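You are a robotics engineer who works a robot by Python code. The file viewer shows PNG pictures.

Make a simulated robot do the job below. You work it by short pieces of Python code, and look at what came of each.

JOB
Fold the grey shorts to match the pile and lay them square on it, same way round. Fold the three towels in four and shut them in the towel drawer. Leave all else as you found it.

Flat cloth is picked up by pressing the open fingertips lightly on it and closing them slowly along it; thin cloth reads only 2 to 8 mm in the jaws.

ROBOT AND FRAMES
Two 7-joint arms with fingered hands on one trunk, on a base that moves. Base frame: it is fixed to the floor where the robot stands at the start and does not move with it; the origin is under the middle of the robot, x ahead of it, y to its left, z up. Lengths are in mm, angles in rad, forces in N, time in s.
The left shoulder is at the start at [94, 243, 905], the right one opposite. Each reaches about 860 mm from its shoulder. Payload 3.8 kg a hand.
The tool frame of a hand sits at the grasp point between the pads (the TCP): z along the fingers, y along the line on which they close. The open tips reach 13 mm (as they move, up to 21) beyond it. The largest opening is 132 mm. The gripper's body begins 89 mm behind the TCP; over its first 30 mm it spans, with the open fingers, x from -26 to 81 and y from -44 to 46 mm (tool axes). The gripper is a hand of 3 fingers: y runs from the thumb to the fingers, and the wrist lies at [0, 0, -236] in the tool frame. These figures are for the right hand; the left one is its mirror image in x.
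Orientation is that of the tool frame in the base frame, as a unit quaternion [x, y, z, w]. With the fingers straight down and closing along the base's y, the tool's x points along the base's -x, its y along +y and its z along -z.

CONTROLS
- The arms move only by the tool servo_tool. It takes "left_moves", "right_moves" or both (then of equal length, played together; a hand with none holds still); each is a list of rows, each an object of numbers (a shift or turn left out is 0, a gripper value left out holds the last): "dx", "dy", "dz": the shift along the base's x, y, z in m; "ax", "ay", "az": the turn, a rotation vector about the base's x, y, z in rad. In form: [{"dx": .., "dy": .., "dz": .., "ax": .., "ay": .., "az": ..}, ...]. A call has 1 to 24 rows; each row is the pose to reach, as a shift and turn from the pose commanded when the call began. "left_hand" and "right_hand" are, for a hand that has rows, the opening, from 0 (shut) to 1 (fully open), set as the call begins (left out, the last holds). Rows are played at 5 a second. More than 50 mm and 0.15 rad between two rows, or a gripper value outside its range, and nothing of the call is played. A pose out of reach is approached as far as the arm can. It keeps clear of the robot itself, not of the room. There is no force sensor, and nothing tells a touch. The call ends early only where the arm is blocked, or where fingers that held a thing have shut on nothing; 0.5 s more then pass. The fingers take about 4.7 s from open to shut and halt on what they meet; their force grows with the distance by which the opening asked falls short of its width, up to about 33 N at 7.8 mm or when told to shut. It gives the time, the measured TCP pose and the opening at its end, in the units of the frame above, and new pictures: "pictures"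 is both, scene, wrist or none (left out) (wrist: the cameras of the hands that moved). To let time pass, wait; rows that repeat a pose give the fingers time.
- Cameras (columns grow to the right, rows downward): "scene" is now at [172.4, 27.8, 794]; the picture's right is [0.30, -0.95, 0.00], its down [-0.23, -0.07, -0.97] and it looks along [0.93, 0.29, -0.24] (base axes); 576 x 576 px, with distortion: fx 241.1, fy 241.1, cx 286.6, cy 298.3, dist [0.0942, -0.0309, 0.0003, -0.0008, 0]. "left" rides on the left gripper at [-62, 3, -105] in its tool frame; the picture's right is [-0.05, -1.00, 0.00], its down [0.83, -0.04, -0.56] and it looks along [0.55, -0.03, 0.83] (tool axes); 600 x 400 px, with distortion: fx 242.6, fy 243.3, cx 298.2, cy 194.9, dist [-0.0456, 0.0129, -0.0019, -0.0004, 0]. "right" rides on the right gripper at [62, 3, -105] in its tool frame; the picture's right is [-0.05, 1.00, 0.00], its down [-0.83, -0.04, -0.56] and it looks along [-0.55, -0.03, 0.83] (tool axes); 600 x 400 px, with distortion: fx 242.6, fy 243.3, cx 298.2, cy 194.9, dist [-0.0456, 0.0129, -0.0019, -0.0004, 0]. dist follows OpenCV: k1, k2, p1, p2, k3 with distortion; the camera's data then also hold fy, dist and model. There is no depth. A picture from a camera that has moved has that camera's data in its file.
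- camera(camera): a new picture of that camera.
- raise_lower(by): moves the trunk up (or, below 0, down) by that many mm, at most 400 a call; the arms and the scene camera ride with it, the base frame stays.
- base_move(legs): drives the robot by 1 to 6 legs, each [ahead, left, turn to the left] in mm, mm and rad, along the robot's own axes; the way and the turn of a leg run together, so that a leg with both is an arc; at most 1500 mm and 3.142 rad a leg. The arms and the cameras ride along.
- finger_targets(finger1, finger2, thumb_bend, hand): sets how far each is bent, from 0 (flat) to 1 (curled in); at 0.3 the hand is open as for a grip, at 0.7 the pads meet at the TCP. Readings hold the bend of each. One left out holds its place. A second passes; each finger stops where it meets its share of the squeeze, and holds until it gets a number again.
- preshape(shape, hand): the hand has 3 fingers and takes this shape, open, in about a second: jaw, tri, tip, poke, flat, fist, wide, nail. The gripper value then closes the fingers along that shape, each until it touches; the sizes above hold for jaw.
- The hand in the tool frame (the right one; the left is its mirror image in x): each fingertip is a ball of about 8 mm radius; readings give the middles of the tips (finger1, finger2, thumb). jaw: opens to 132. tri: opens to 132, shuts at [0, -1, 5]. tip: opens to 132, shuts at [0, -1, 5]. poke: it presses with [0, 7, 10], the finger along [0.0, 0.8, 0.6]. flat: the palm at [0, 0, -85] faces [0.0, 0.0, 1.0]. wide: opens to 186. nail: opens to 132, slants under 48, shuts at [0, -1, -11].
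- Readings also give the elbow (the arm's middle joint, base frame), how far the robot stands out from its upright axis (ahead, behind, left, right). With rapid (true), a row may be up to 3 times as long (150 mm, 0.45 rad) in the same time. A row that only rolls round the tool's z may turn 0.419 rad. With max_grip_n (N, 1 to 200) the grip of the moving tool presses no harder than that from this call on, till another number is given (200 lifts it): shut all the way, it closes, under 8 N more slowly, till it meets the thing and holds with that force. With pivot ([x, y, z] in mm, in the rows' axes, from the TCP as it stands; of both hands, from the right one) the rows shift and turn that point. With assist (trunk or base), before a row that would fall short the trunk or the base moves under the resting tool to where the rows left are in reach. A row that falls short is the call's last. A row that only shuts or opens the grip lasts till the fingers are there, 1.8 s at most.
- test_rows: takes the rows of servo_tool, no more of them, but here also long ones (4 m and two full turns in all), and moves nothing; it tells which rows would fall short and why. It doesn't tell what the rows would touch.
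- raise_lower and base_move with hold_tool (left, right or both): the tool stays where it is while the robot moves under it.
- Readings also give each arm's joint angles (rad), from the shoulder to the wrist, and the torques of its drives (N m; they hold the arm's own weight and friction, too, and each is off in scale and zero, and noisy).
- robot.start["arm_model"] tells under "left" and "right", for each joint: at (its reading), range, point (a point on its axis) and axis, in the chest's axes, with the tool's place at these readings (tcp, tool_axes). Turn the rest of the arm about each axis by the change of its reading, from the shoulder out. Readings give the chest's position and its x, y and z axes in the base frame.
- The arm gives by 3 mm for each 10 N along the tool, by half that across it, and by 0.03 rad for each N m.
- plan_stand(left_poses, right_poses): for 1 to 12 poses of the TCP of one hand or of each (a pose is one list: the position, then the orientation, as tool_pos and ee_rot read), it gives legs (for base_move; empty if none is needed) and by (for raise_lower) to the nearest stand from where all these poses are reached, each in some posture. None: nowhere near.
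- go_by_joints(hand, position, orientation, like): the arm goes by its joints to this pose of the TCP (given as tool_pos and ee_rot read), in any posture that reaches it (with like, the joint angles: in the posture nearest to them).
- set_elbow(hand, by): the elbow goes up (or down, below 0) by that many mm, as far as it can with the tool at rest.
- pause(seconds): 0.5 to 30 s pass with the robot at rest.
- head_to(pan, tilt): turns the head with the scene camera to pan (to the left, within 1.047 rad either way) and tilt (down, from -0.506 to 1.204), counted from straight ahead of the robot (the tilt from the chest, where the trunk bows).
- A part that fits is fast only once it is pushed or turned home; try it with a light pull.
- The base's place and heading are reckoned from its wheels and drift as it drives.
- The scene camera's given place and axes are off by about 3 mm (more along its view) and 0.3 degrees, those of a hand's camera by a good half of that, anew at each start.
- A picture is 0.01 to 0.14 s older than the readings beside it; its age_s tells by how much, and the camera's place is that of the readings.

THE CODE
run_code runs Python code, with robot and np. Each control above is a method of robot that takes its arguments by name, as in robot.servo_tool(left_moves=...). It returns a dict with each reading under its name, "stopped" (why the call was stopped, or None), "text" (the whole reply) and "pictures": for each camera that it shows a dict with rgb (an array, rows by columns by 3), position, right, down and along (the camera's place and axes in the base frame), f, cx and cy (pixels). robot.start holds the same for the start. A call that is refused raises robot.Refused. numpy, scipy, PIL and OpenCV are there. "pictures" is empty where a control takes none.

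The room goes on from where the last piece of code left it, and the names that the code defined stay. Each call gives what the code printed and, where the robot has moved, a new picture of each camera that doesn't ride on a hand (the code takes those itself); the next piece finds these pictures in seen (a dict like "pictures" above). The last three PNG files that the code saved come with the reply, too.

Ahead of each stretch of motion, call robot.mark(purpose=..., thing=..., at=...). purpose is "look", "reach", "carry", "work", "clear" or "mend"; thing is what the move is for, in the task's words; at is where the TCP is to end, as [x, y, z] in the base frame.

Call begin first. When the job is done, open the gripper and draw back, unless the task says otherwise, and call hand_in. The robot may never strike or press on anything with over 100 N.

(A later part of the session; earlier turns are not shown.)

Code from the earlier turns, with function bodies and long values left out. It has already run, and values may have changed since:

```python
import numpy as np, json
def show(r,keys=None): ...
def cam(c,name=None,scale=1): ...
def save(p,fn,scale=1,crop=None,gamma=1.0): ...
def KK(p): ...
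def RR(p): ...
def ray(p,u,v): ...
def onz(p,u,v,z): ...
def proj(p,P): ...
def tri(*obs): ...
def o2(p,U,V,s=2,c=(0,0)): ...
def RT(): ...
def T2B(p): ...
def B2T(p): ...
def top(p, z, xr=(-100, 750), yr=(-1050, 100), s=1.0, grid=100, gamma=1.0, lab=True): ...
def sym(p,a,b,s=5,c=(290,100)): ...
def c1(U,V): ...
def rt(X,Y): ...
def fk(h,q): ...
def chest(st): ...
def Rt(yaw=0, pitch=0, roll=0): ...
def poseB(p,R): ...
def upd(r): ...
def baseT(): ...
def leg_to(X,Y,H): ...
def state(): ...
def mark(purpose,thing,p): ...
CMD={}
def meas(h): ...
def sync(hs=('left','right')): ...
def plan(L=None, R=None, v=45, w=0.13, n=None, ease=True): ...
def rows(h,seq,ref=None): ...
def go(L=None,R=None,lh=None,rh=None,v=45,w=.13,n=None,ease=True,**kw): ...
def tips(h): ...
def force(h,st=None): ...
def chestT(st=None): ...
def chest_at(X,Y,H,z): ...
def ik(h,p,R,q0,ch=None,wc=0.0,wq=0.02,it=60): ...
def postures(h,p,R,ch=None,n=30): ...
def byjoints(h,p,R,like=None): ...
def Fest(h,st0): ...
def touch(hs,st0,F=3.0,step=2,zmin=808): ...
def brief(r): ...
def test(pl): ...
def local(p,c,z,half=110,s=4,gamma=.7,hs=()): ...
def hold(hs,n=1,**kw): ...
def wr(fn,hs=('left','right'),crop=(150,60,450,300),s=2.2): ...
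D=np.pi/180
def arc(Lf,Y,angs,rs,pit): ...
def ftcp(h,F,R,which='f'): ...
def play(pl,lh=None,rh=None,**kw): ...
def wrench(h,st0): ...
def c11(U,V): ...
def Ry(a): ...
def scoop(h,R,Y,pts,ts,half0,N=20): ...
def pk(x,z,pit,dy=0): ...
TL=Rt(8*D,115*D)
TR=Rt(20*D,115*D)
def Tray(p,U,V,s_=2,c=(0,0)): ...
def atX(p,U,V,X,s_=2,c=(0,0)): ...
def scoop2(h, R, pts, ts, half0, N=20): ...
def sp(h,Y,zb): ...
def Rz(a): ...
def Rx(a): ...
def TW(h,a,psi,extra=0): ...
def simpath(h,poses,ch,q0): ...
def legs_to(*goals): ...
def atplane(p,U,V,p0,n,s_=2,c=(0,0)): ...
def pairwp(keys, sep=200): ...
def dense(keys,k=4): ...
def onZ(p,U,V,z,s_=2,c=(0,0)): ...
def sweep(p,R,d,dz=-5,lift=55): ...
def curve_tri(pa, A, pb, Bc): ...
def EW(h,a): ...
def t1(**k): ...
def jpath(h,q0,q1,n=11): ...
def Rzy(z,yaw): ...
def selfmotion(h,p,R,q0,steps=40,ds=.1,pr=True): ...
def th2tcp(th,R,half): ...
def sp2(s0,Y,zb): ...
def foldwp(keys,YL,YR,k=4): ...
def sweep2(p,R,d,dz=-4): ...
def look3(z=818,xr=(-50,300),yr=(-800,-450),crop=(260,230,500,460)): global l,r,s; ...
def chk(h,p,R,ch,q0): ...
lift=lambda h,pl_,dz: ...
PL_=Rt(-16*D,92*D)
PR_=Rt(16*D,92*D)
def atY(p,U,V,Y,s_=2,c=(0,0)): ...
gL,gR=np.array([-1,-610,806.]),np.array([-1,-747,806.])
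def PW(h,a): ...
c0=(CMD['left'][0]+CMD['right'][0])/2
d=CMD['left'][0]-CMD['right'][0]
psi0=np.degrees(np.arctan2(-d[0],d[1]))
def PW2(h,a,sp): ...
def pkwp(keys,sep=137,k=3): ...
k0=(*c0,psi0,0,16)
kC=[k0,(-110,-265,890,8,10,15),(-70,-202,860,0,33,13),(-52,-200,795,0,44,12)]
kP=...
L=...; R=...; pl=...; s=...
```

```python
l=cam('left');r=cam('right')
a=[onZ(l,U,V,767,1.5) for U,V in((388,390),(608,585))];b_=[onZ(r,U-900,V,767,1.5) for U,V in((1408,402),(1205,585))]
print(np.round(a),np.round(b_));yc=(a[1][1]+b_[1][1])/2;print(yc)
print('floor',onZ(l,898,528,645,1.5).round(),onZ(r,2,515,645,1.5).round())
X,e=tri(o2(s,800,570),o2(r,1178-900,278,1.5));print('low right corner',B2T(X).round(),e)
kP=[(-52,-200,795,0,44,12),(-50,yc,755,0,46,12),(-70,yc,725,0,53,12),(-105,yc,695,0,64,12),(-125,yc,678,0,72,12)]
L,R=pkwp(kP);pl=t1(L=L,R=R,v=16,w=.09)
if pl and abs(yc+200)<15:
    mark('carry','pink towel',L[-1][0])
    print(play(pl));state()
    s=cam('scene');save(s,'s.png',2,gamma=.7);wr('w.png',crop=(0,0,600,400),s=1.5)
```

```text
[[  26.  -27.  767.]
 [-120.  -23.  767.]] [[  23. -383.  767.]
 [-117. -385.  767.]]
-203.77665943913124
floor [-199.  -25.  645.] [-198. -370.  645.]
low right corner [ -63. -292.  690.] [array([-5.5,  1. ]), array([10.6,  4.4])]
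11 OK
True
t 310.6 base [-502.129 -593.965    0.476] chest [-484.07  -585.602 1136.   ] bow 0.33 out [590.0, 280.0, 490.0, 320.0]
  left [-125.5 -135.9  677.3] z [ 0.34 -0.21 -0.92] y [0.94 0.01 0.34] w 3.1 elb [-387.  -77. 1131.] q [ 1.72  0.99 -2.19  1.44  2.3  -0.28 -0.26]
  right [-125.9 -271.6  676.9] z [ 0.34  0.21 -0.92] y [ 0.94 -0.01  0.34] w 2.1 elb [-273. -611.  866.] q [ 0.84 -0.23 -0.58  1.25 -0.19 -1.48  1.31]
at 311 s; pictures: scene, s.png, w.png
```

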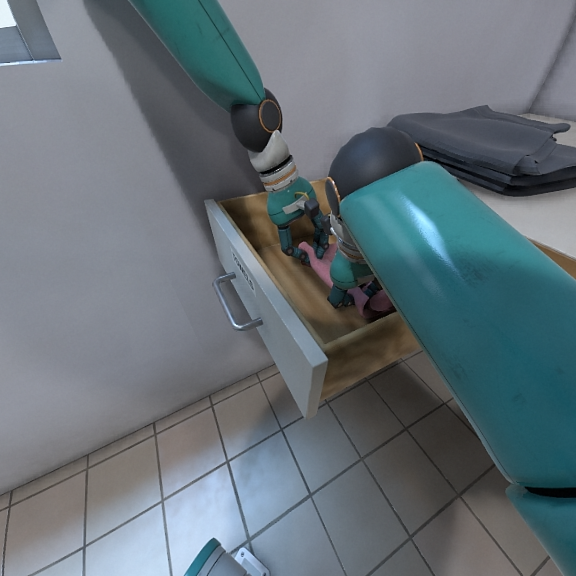

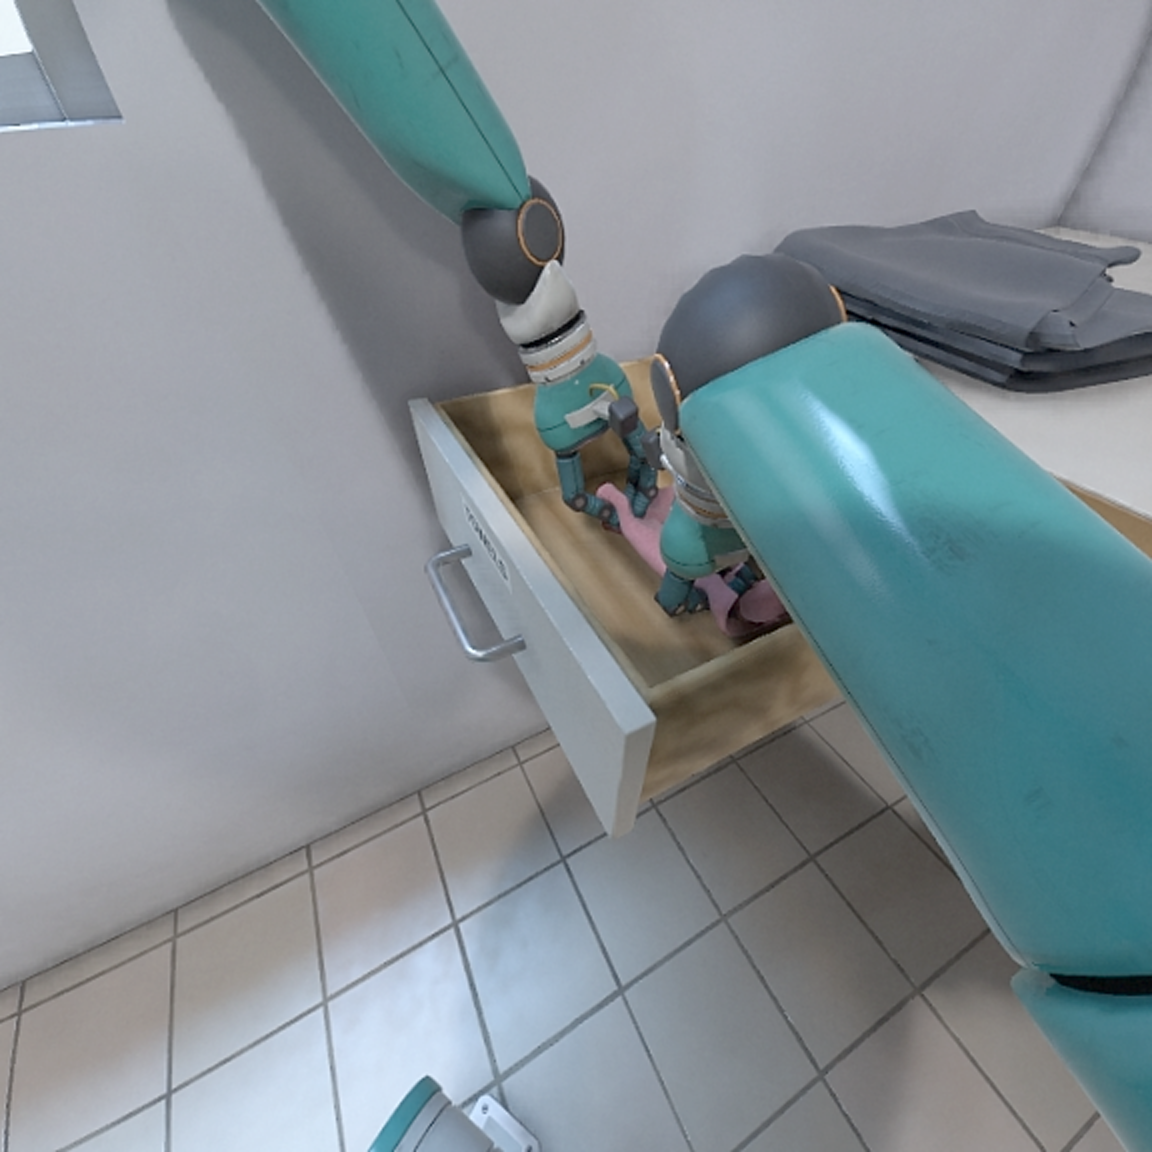

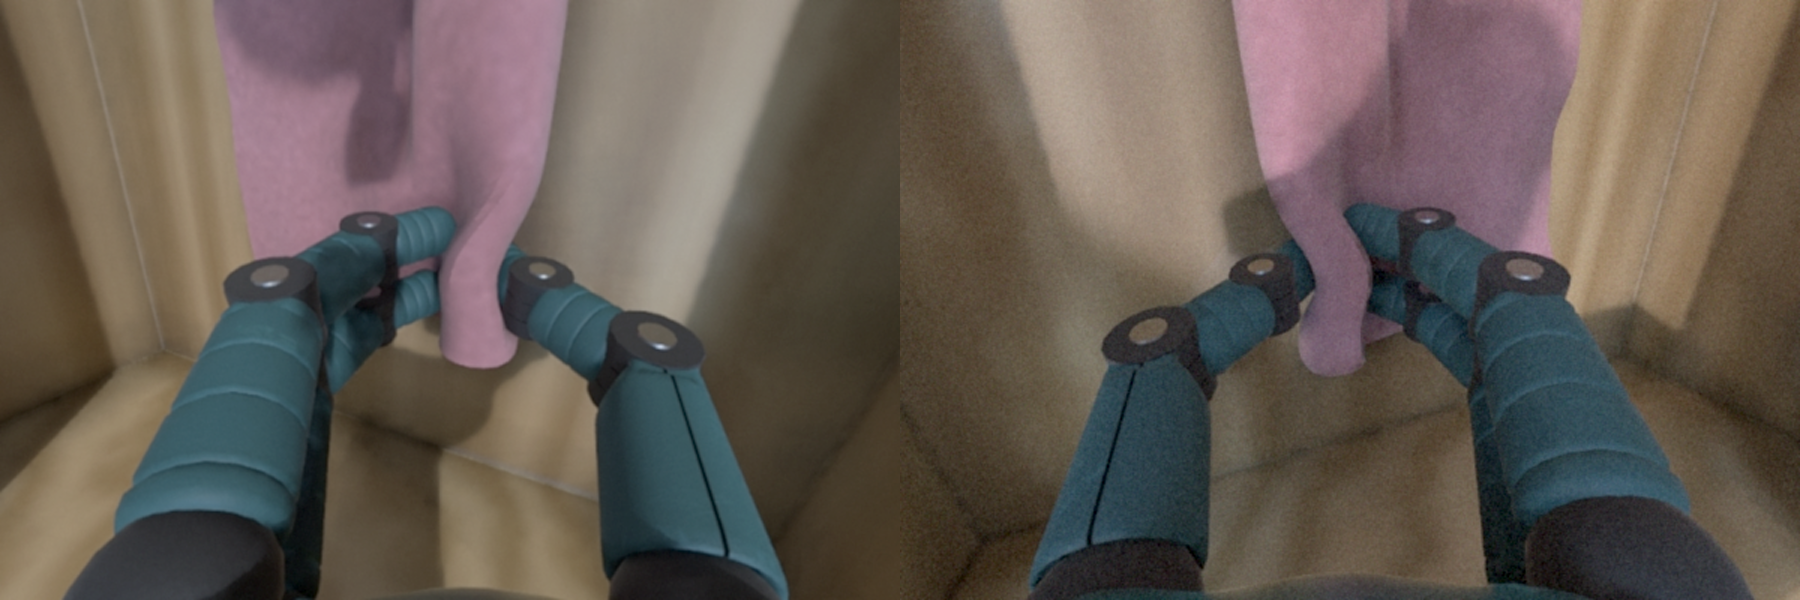

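```python
mark('clear','pink towel',(-150,-136,760))
upd(robot.set_elbow(hand='left',by=-230)); state()
def release(h,back=34,up=95):
    p,R=CMD[h]
    return [(p+[x,0,z],R) for x,z in((-1,1),(-3,2),(-7,3),(-14,3),(-23,3),(-back,5),(-back-3,16),(-back+3,45),(-back+16,up-15),(-back+22,up))]
pl={h:release(h) for h in('left','right')}
t_=test(pl)
if 'every row' in t_['text']:
    print(play(pl,lh=.3,rh=.3));state()
    s=cam('scene');l=cam('left');r=cam('right');save(s,'s.png',2,gamma=.7);wr('w.png',crop=(0,0,600,400),s=1.5)
    save(np.hstack([top(p,662,(-280,100),(-390,-10),1.6,grid=50,gamma=.7) for p in (s,l,r)]),'t.png')
```

```text
t 313.7 base [-502.129 -593.965    0.476] chest [-484.481 -585.639 1136.7  ] bow 0.33 out [590.0, 280.0, 480.0, 320.0]
  left [-125.6 -135.7  677.4] z [ 0.34 -0.21 -0.92] y [0.94 0.01 0.34] w 3.1 elb [-500. -137.  901.] q [ 0.73  0.67 -0.33  1.42  0.99 -1.3  -0.16]
  right [-125.6 -271.6  677.2] z [ 0.34  0.21 -0.92] y [ 0.94 -0.01  0.34] w 2.1 elb [-273. -611.  867.] q [ 0.84 -0.23 -0.58  1.25 -0.19 -1.47  1.31]
10 rows: every row is in reach
True
t 316.1 base [-502.129 -593.965    0.476] chest [-484.259 -585.668 1136.3  ] bow 0.33 out [590.0, 280.0, 520.0, 320.0]
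  left [-136.6 -135.4  772.5] z [ 0.34 -0.21 -0.92] y [0.94 0.01 0.34] w 40.1 elb [-508. -108.  929.] q [ 0.76  0.78 -0.26  1.66  1.08 -1.49 -0.01]
  right [-138.3 -271.9  771.1] z [ 0.33  0.21 -0.92] y [ 0.94 -0.    0.34] w 40.5 elb [-261. -596.  879.] q [ 0.92 -0.24 -0.58  1.48 -0.14 -1.76  1.29]
at 316 s; pictures: scene, s.png, w.png, t.png
```

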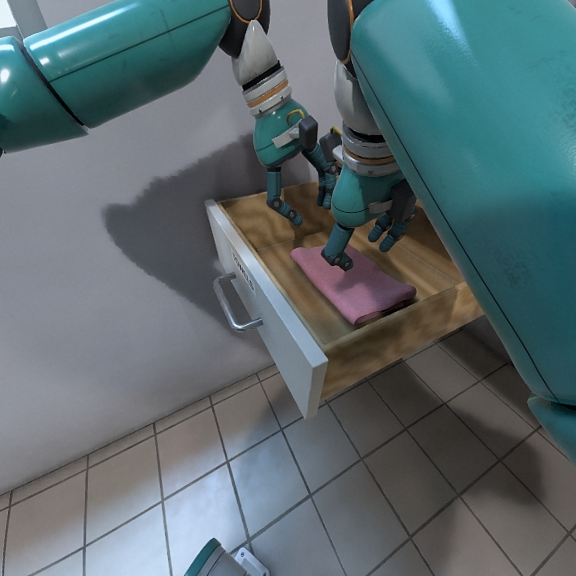

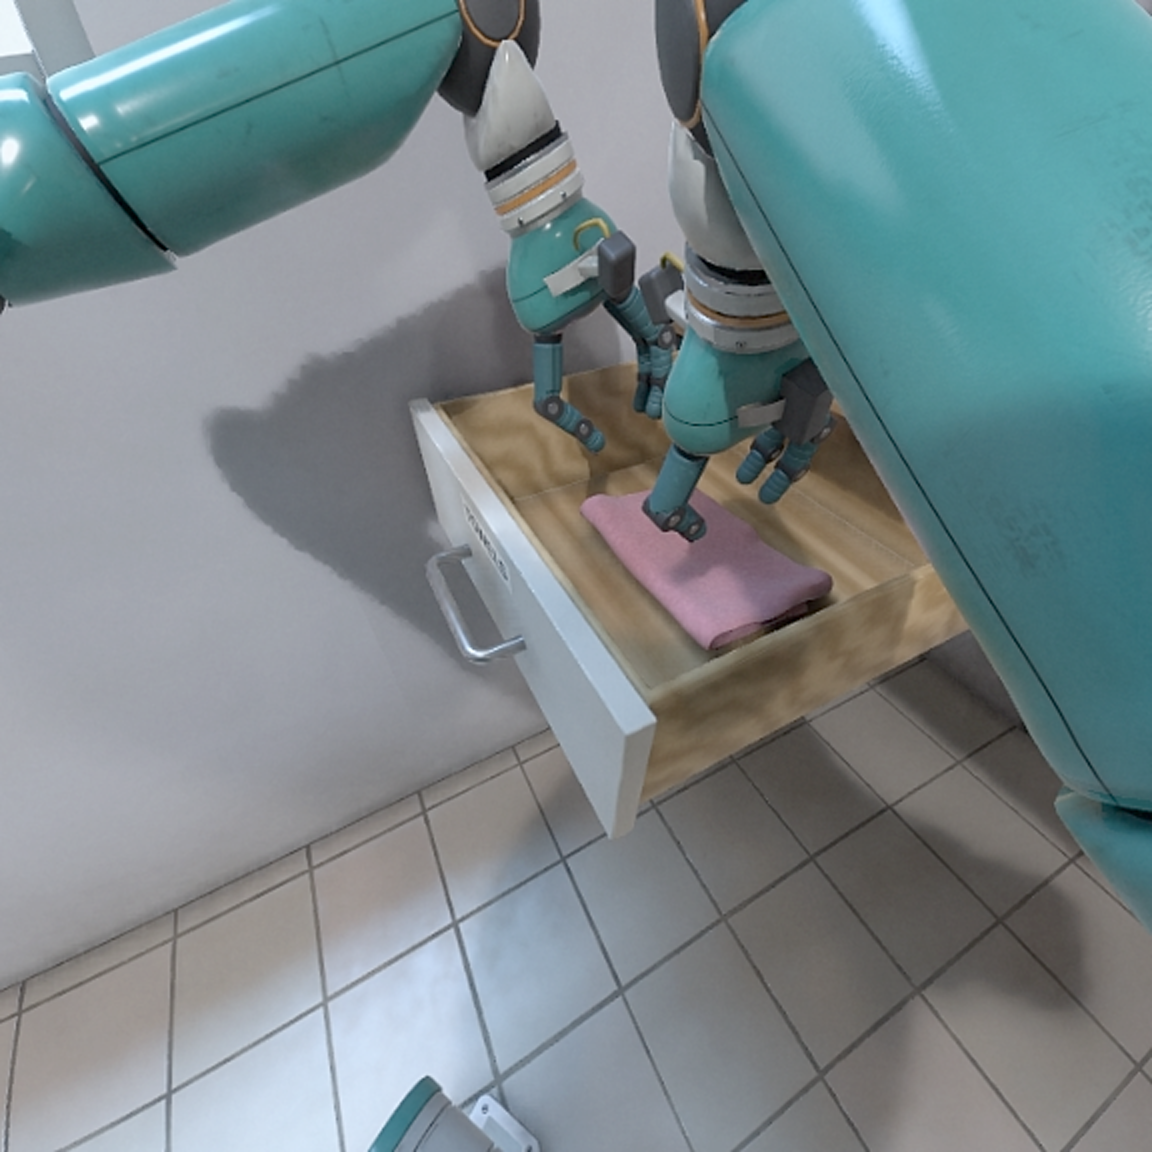

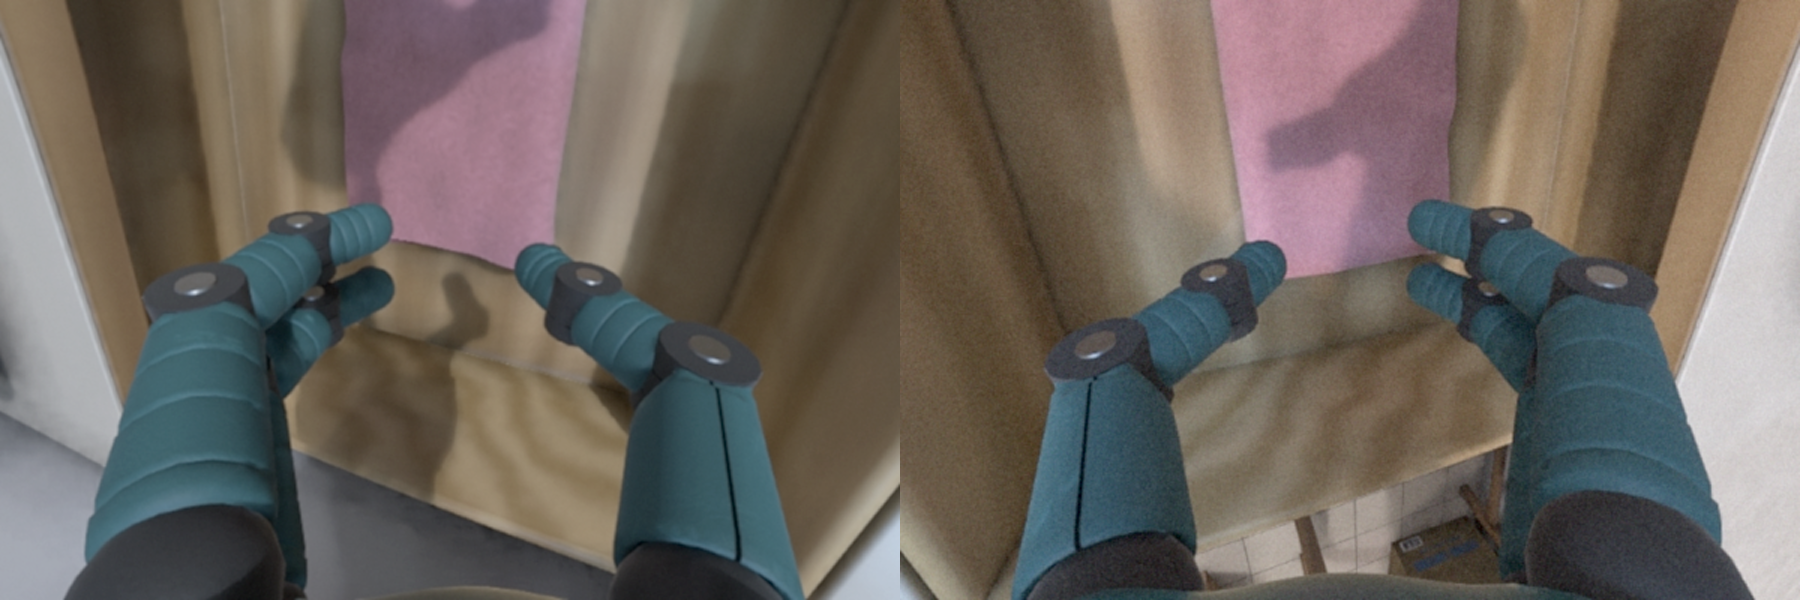

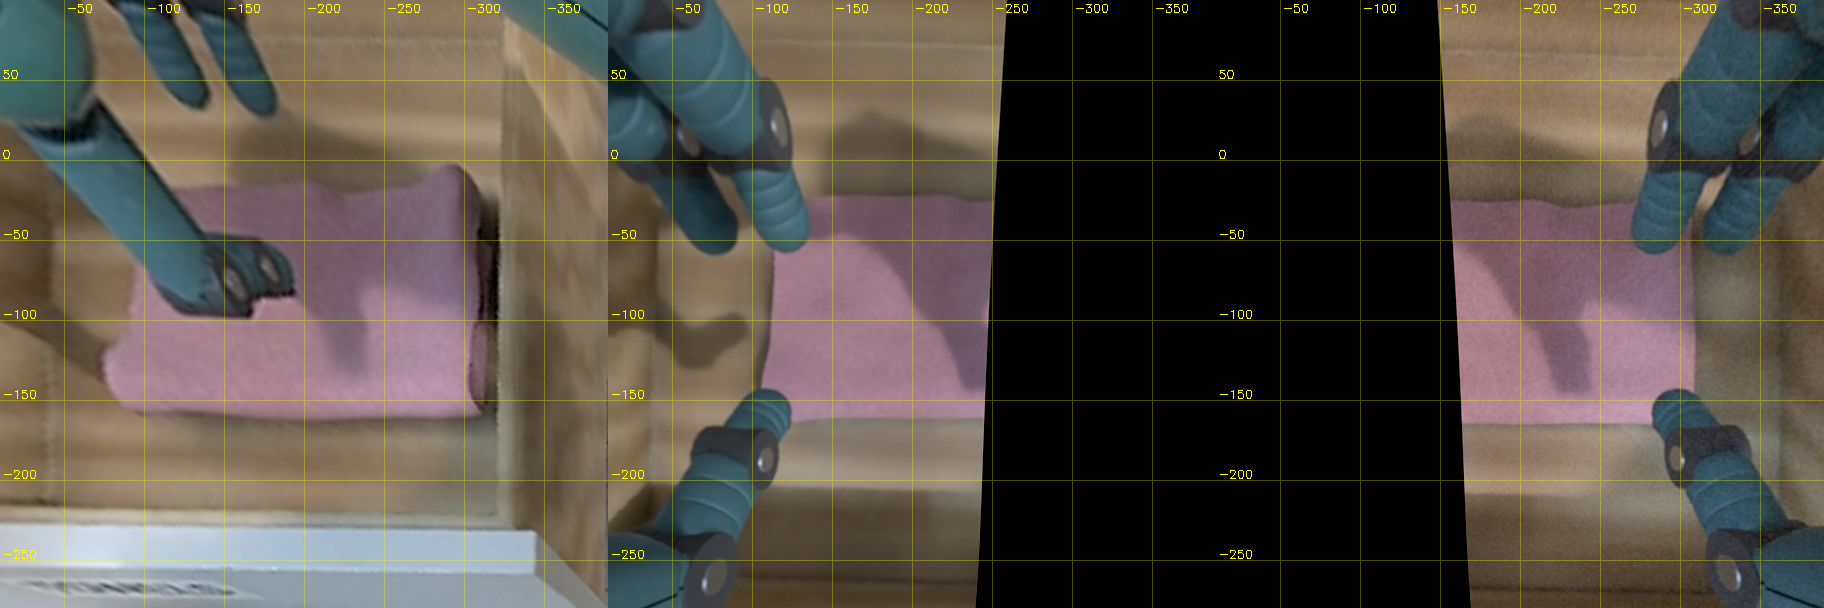

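```python
def inframe(p,R,b_from,b_to):
    # pose (p,R) meant for stand b_to, as it lies when the robot is at b_from
    Q=Rz(b_from[2]-b_to[2]);return Q@(np.array(p,float)-[b_to[0],b_to[1],0])+[b_from[0],b_from[1],0],Q@R
bB=(-208,-722,0.25);b0=baseT()
gl=inframe((458,-381,1160),TL,b0,bB);gr=inframe((462,-592,1162),TR,b0,bB);print(gl[0],gr[0])
sync()
pl=t1(L=[((-120,-140,850),PW2('left',55,12)),((-40,-135,1000),Rz(.2)@PW2('left',15,8)),gl],R=[((-120,-280,850),PW2('right',55,12)),((-20,-305,1000),Rz(.2)@PW2('right',15,14)),gr])
if pl:
    mark('reach','blue towel',(458,-381,1160))
    print(play(pl,lh=.78,rh=.78));state()
```

```text
[  70.523 -112.398 1160.   ] [ 121.703 -317.136 1162.   ]
15 OK
True
t 319.6 base [-502.129 -593.965    0.476] chest [-484.325 -585.479 1136.   ] bow 0.33 out [770.0, 280.0, 310.0, 390.0]
  left [  70.3 -112.8 1159.8] z [0.85 0.32 0.42] y [-0.39 -0.15  0.91] w 102.9 elb [-363. -269.  891.] q [ 0.99  0.1   0.13  1.64 -0.09 -0.27  0.12]
  right [ 122.6 -317.1 1162.9] z [0.76 0.49 0.43] y [-0.36 -0.23  0.9 ] w 102.1 elb [ -55. -723.  989.] q [ 1.28  0.56 -0.82  1.71 -0.82 -1.03  1.48]
at 320 s; pictures: scene
```

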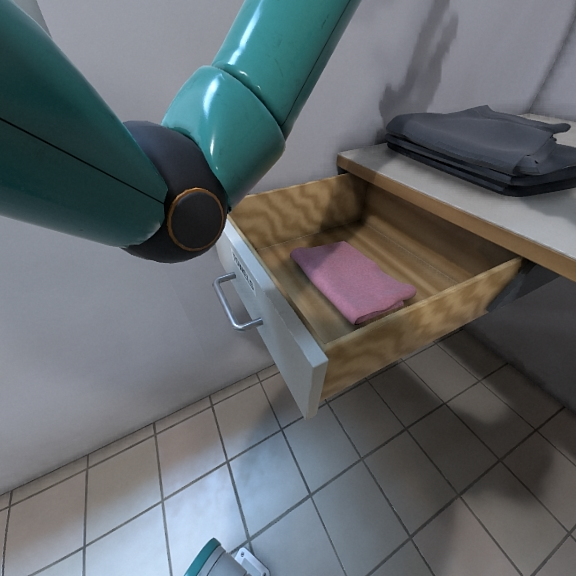

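```python
upd(robot.base_move(legs=legs_to((-420,-722,0.28),bB)));sync();state()
upd(robot.head_to(pan=0.05,tilt=0.28))
s=cam('scene');l=cam('left');r=cam('right');save(l,'l.png',2,gamma=.8);save(r,'r.png',2,gamma=.8);save(s,'s.png',2,gamma=.8)
print(tips('left')[2],tips('right')[2])
```

```text
t 323.1 base [-211.836 -726.875    0.248] chest [-193.832 -719.272 1136.1  ] bow 0.33 out [770.0, 280.0, 310.0, 390.0]
  left [ 453.  -384.3 1159.4] z [0.9  0.12 0.42] y [-0.42 -0.06  0.91] w 102.9 elb [  -5. -439.  891.] q [ 0.99  0.1   0.13  1.64 -0.09 -0.27  0.12]
  right [ 457.6 -595.5 1161.9] z [0.85 0.3  0.42] y [-0.4  -0.15  0.91] w 102.1 elb [ 192. -950.  989.] q [ 1.28  0.56 -0.82  1.72 -0.82 -1.03  1.48]
[ 481.675 -380.385 1106.197] [ 484.798 -585.536 1109.365]
at 324 s; pictures: scene, l.png, r.png, s.png
```

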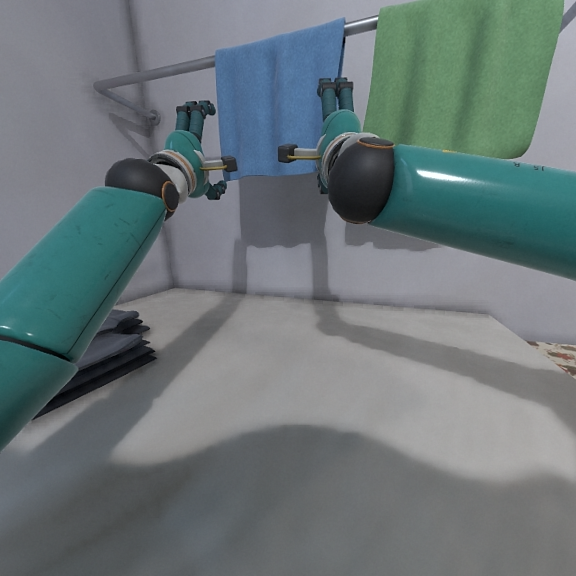

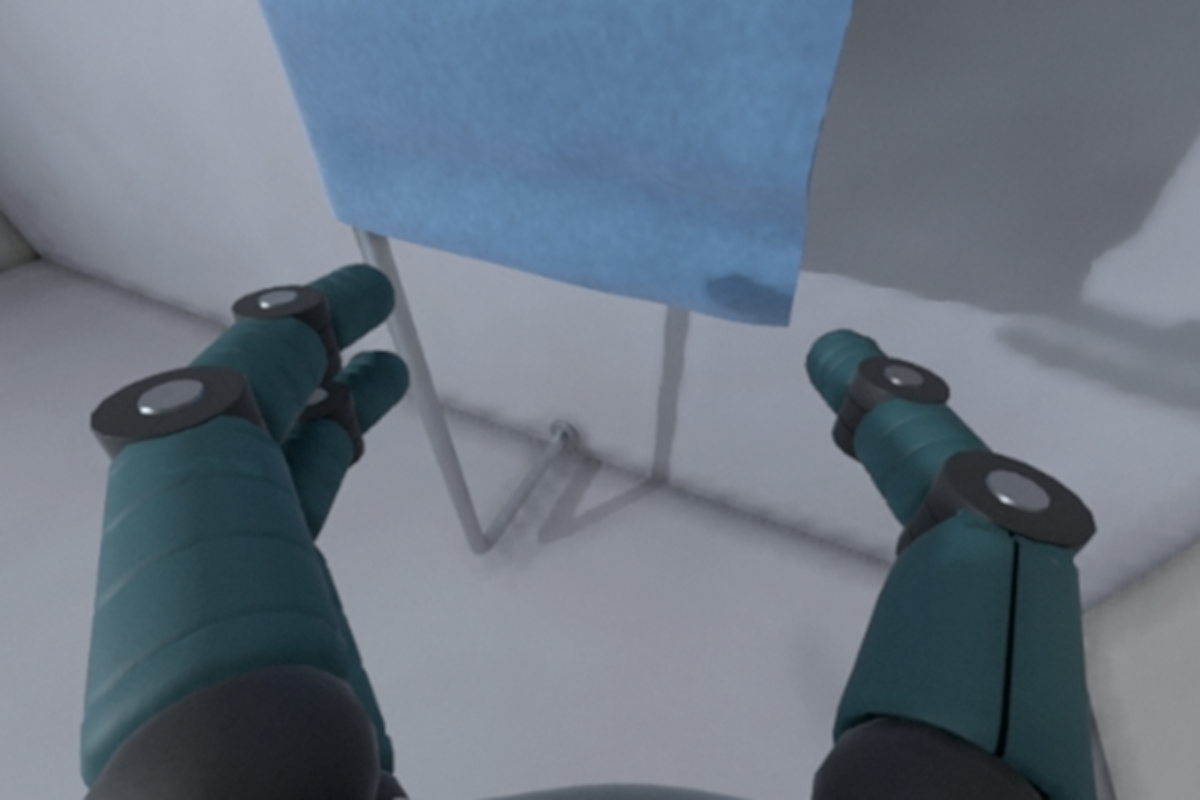

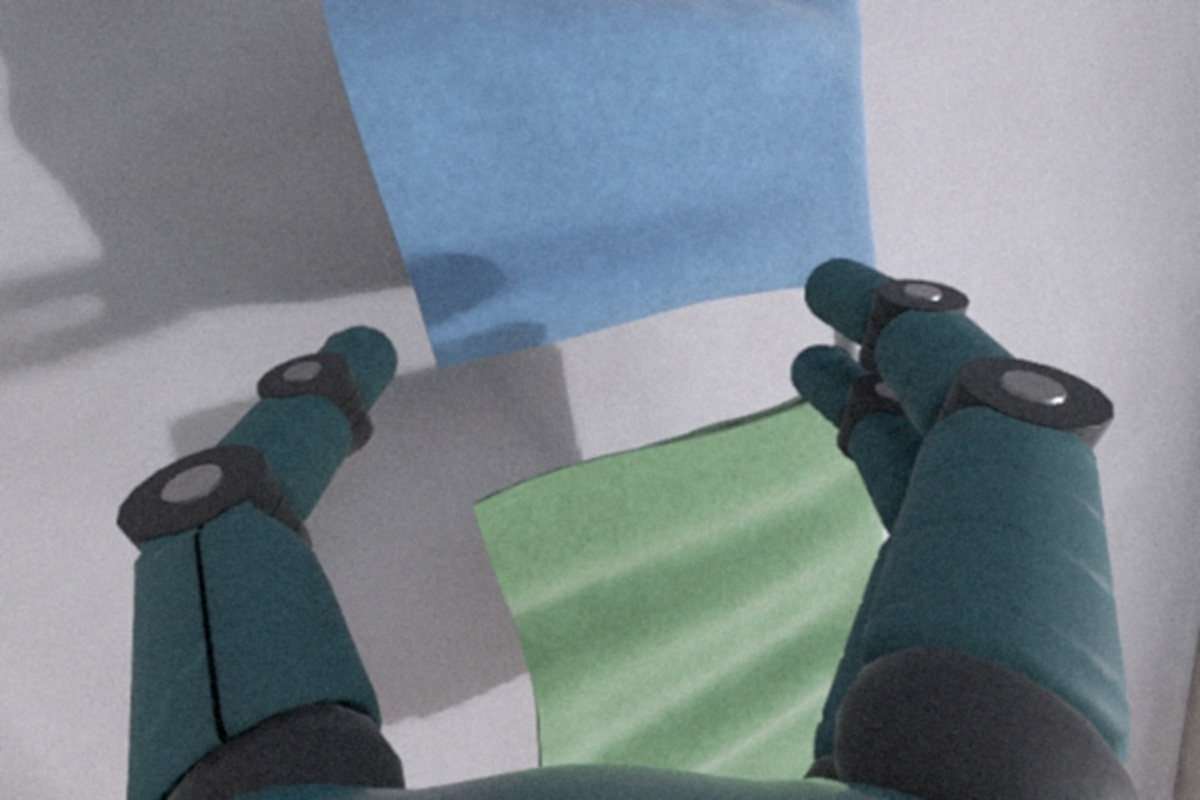

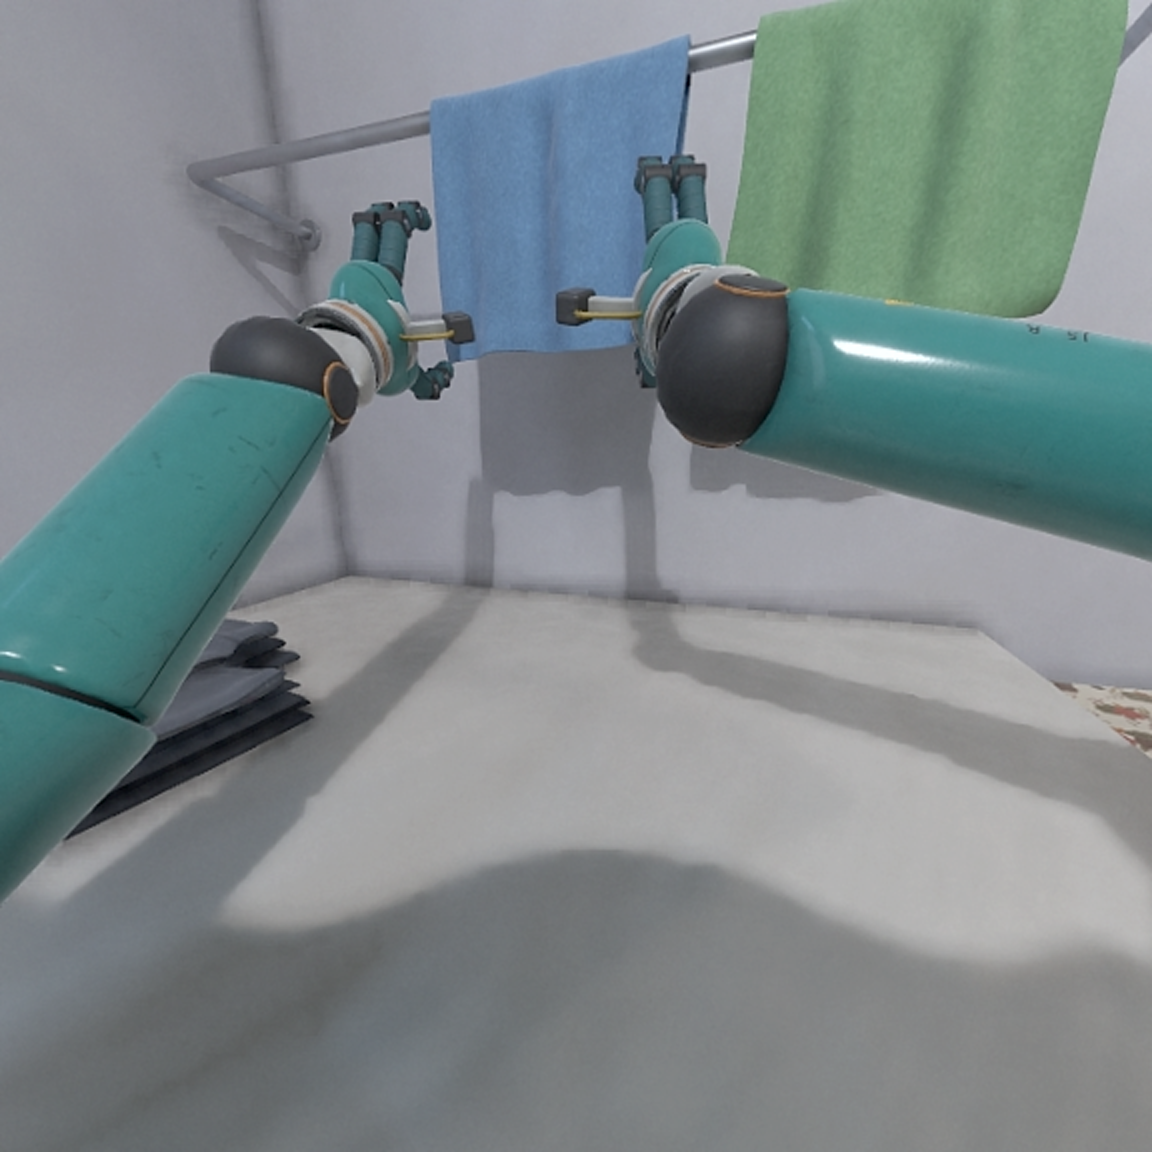

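```python
X,e=tri(o2(l,338,219),o2(s,431,101));print('TL',B2T(X).round(),e)
X,e=tri(o2(l,789,326),o2(s,452,362));print('BL',B2T(X).round(),e)
X,e=tri(o2(l,482,549),o2(s,193,172));print('rail end',B2T(X).round(),e)
for X in (510,520,530,540,550):
    print(X,'BL l',atX(l,789,326,X).round(),'s',atX(s,452,362,X).round(),'BR',atX(r,439,370,X).round(),'r-edge',atX(r,740,296,X).round(),'| s',atX(s,672,160,X).round(),atX(s,689,37,X).round(),'hem s',atX(s,630,346,X).round())
print('green BL',[atX(r,474,504,X).round() for X in(520,535,550)])
print('back wall',[onZ(s,U,V,800).round() for U,V in((350,575),(660,603),(978,630))])
save(r,'r.png',5,crop=(200,140,440,400),gamma=.8)
```

```text
TL [ 538. -355. 1356.] [array([-0.5,  5.6]), array([3.1, 0.5])]
BL [ 500. -375. 1118.] [array([-2.5,  6.2]), array([1.9, 0.3])]
rail end [ 568.   10. 1354.] [array([-0.2, -0.1]), array([-0. ,  0.2])]
510 BL l [ 510. -373. 1118.] s [ 510. -364. 1121.] BR [ 510. -596. 1127.] r-edge [ 510. -598. 1248.] | s [ 510. -596. 1266.] [ 510. -604. 1344.] hem s [ 510. -565. 1126.]
520 BL l [ 520. -367. 1118.] s [ 520. -359. 1123.] BR [ 520. -598. 1128.] r-edge [ 520. -600. 1256.] | s [ 520. -594. 1270.] [ 520. -603. 1350.] hem s [ 520. -563. 1128.]
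530 BL l [ 530. -361. 1118.] s [ 530. -353. 1125.] BR [ 530. -599. 1128.] r-edge [ 530. -601. 1264.] | s [ 530. -593. 1275.] [ 530. -602. 1356.] hem s [ 530. -561. 1130.]
540 BL l [ 540. -355. 1118.] s [ 540. -347. 1127.] BR [ 540. -601. 1128.] r-edge [ 540. -603. 1272.] | s [ 540. -592. 1280.] [ 540. -601. 1362.] hem s [ 540. -559. 1132.]
550 BL l [ 550. -349. 1118.] s [ 550. -341. 1129.] BR [ 550. -602. 1129.] r-edge [ 550. -605. 1279.] | s [ 550. -590. 1284.] [ 550. -600. 1368.] hem s [ 550. -557. 1134.]
green BL [array([ 520., -649., 1126.]), array([ 535., -656., 1126.]), array([ 550., -663., 1127.])]
back wall [array([733.,  17., 800.]), array([ 722., -584.,  800.]), array([ 721., -989.,  800.])]
at 324 s; pictures: r.png
```

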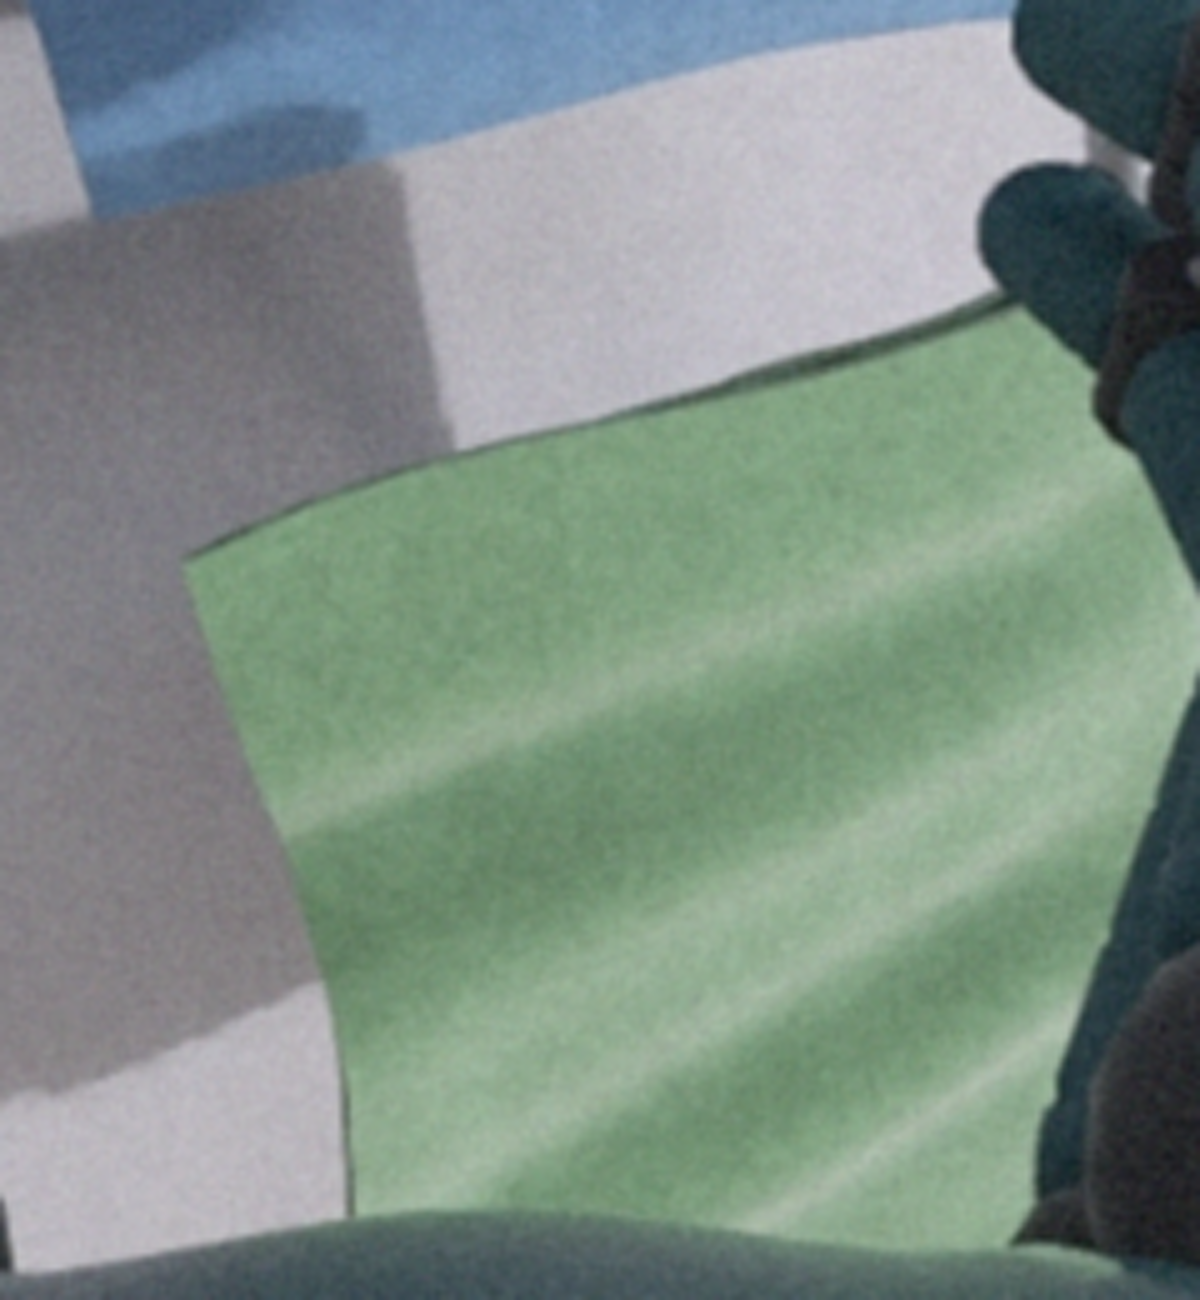

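```python
sync();TLb,TRb=CMD['left'][1],CMD['right'][1]
def sp(h,Y,zb,Xf):
    t=tips(h)[2]; return [t,(Xf+35,Y,zb-20),(Xf+35,Y,zb+18),(Xf-12,Y,zb+31)]
pl={'left':scoop2('left',TL,sp('left',-377,1121,543),[0,1.05,2.0,3.6],60),'right':scoop2('right',TR,sp('right',-575,1128,537),[0,1.05,2.0,3.6],60)}
t_=test(pl)
if 'every row' in t_['text']:
    mark('reach','blue towel',pl['left'][-1][0])
    print(play(pl,lh=0,rh=0,max_grip_n=28)); state()
    wr('w.png',crop=(0,0,600,400),s=1.5)
else: print(t_['text'])
```

```text
20 rows: every row is in reach
True
t 328.9 base [-211.393 -726.933    0.248] chest [-194.276 -719.214 1136.1  ] bow 0.33 out [820.0, 280.0, 310.0, 370.0]
  left [ 523.3 -378.4 1159.1] z [0.9  0.12 0.42] y [-0.42 -0.06  0.91] w 0.0 elb [  41. -442.  937.] q [ 1.18  0.1   0.19  1.27 -0.11 -0.09  0.12]
  right [ 517.9 -577.7 1165.9] z [0.85 0.31 0.42] y [-0.4  -0.14  0.91] w 0.0 elb [ 203. -923. 1010.] q [ 1.37  0.51 -0.81  1.43 -0.86 -0.88  1.61]
at 329 s; pictures: scene, w.png
```

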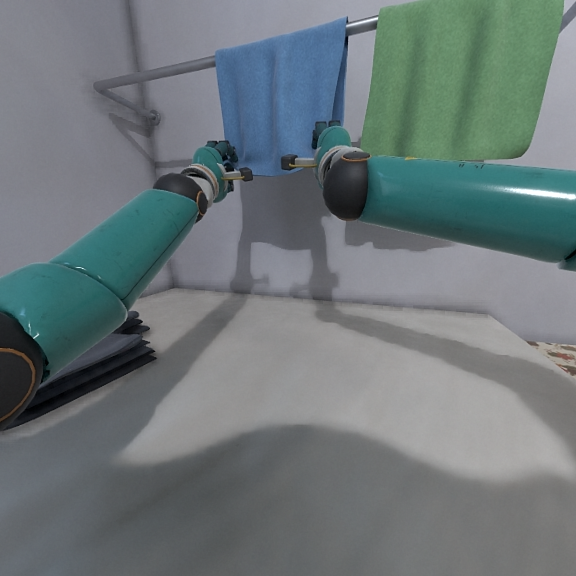

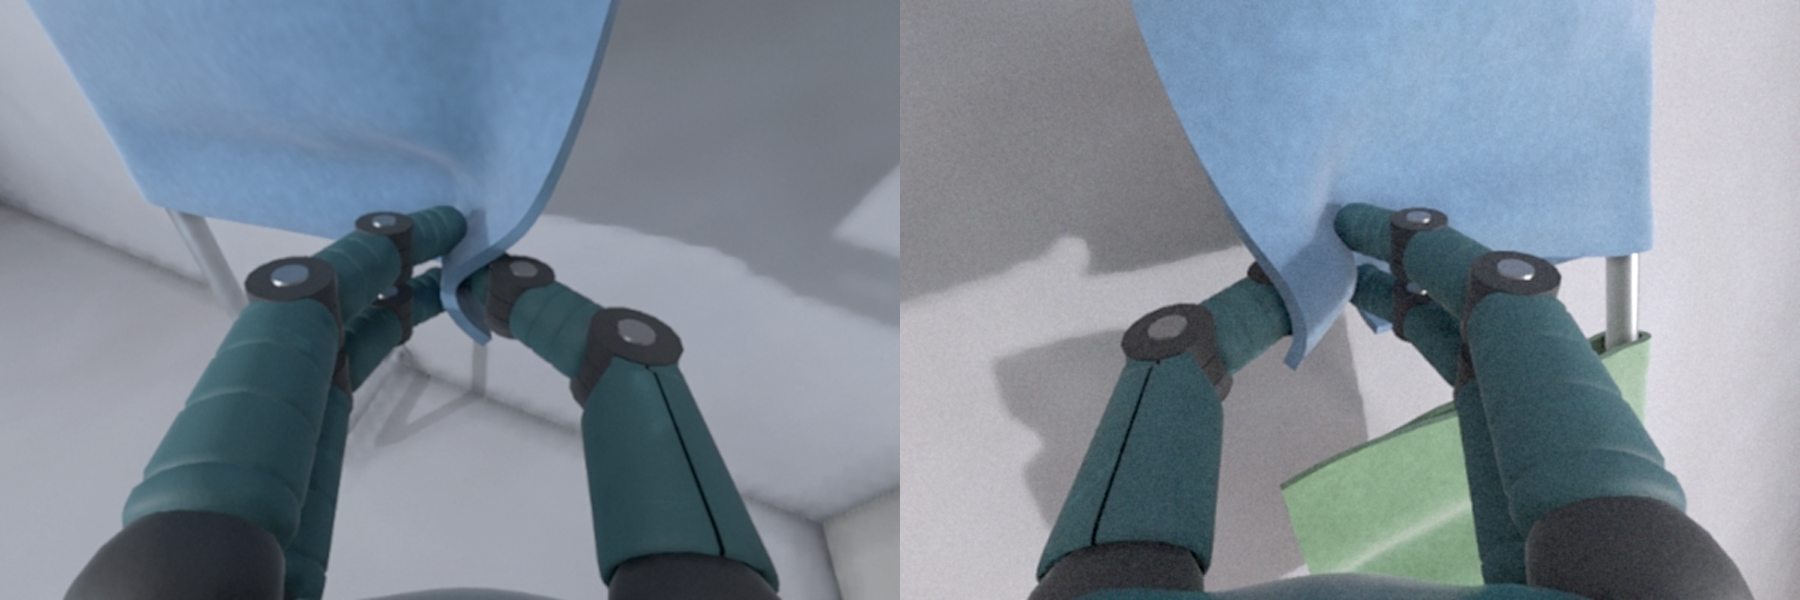

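```python
mark('carry','blue towel',(340,-378,1305))
upd(robot.raise_lower(by=45)); sync()
pl=t1(L=[((455,-378,1250),Ry(8*D)@TL),((335,-378,1305),Ry(22*D)@TL)],R=[((453,-578,1252),Ry(8*D)@TR),((335,-578,1305),Ry(22*D)@TR)],v=28)
if pl and play(pl):
    state()
    mark('carry','blue towel',(260,-650,1305))
    upd(robot.base_move(legs=legs_to((-412,-720,0.24),(-390,-655,-0.4)))); sync(); state()
    upd(robot.head_to(pan=0.3,tilt=0.5))
    s=cam('scene');save(s,'s.png',2,gamma=.8);wr('w.png',crop=(100,0,500,330),s=1.6)
```

```text
9 OK
t 333.0 base [-211.298 -726.901    0.248] chest [-226.157 -727.384 1180.3  ] bow 0.14 out [630.0, 280.0, 320.0, 320.0]
  left [ 333.7 -378.5 1307.6] z [0.99 0.13 0.06] y [-0.05 -0.06  1.  ] w 0.0 elb [   9. -392. 1010.] q [ 1.04  0.25  0.16  2.05  0.13 -1.31  0.06]
  right [ 334.2 -578.1 1307.6] z [0.95 0.31 0.08] y [-0.03 -0.15  0.99] w 0.0 elb [ 111. -800. 1030.] q [ 1.19 -0.04 -0.34  1.96 -0.47 -1.44  0.59]
t 336.5 base [-385.336 -653.244   -0.391] chest [-401.566 -647.007 1180.2  ] bow 0.14 out [630.0, 280.0, 320.0, 320.0]
  left [ 255.9 -700.  1307.6] z [ 0.87 -0.49  0.06] y [-0.08 -0.02  1.  ] w 0.0 elb [ -13. -518. 1010.] q [ 1.04  0.24  0.16  2.05  0.13 -1.31  0.06]
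  right [ 137.3 -861.  1307.7] z [ 0.95 -0.32  0.08] y [-0.11 -0.1   0.99] w 0.0 elb [-173. -906. 1029.] q [ 1.19 -0.04 -0.34  1.96 -0.47 -1.44  0.59]
at 339 s; pictures: scene, s.png, w.png
```

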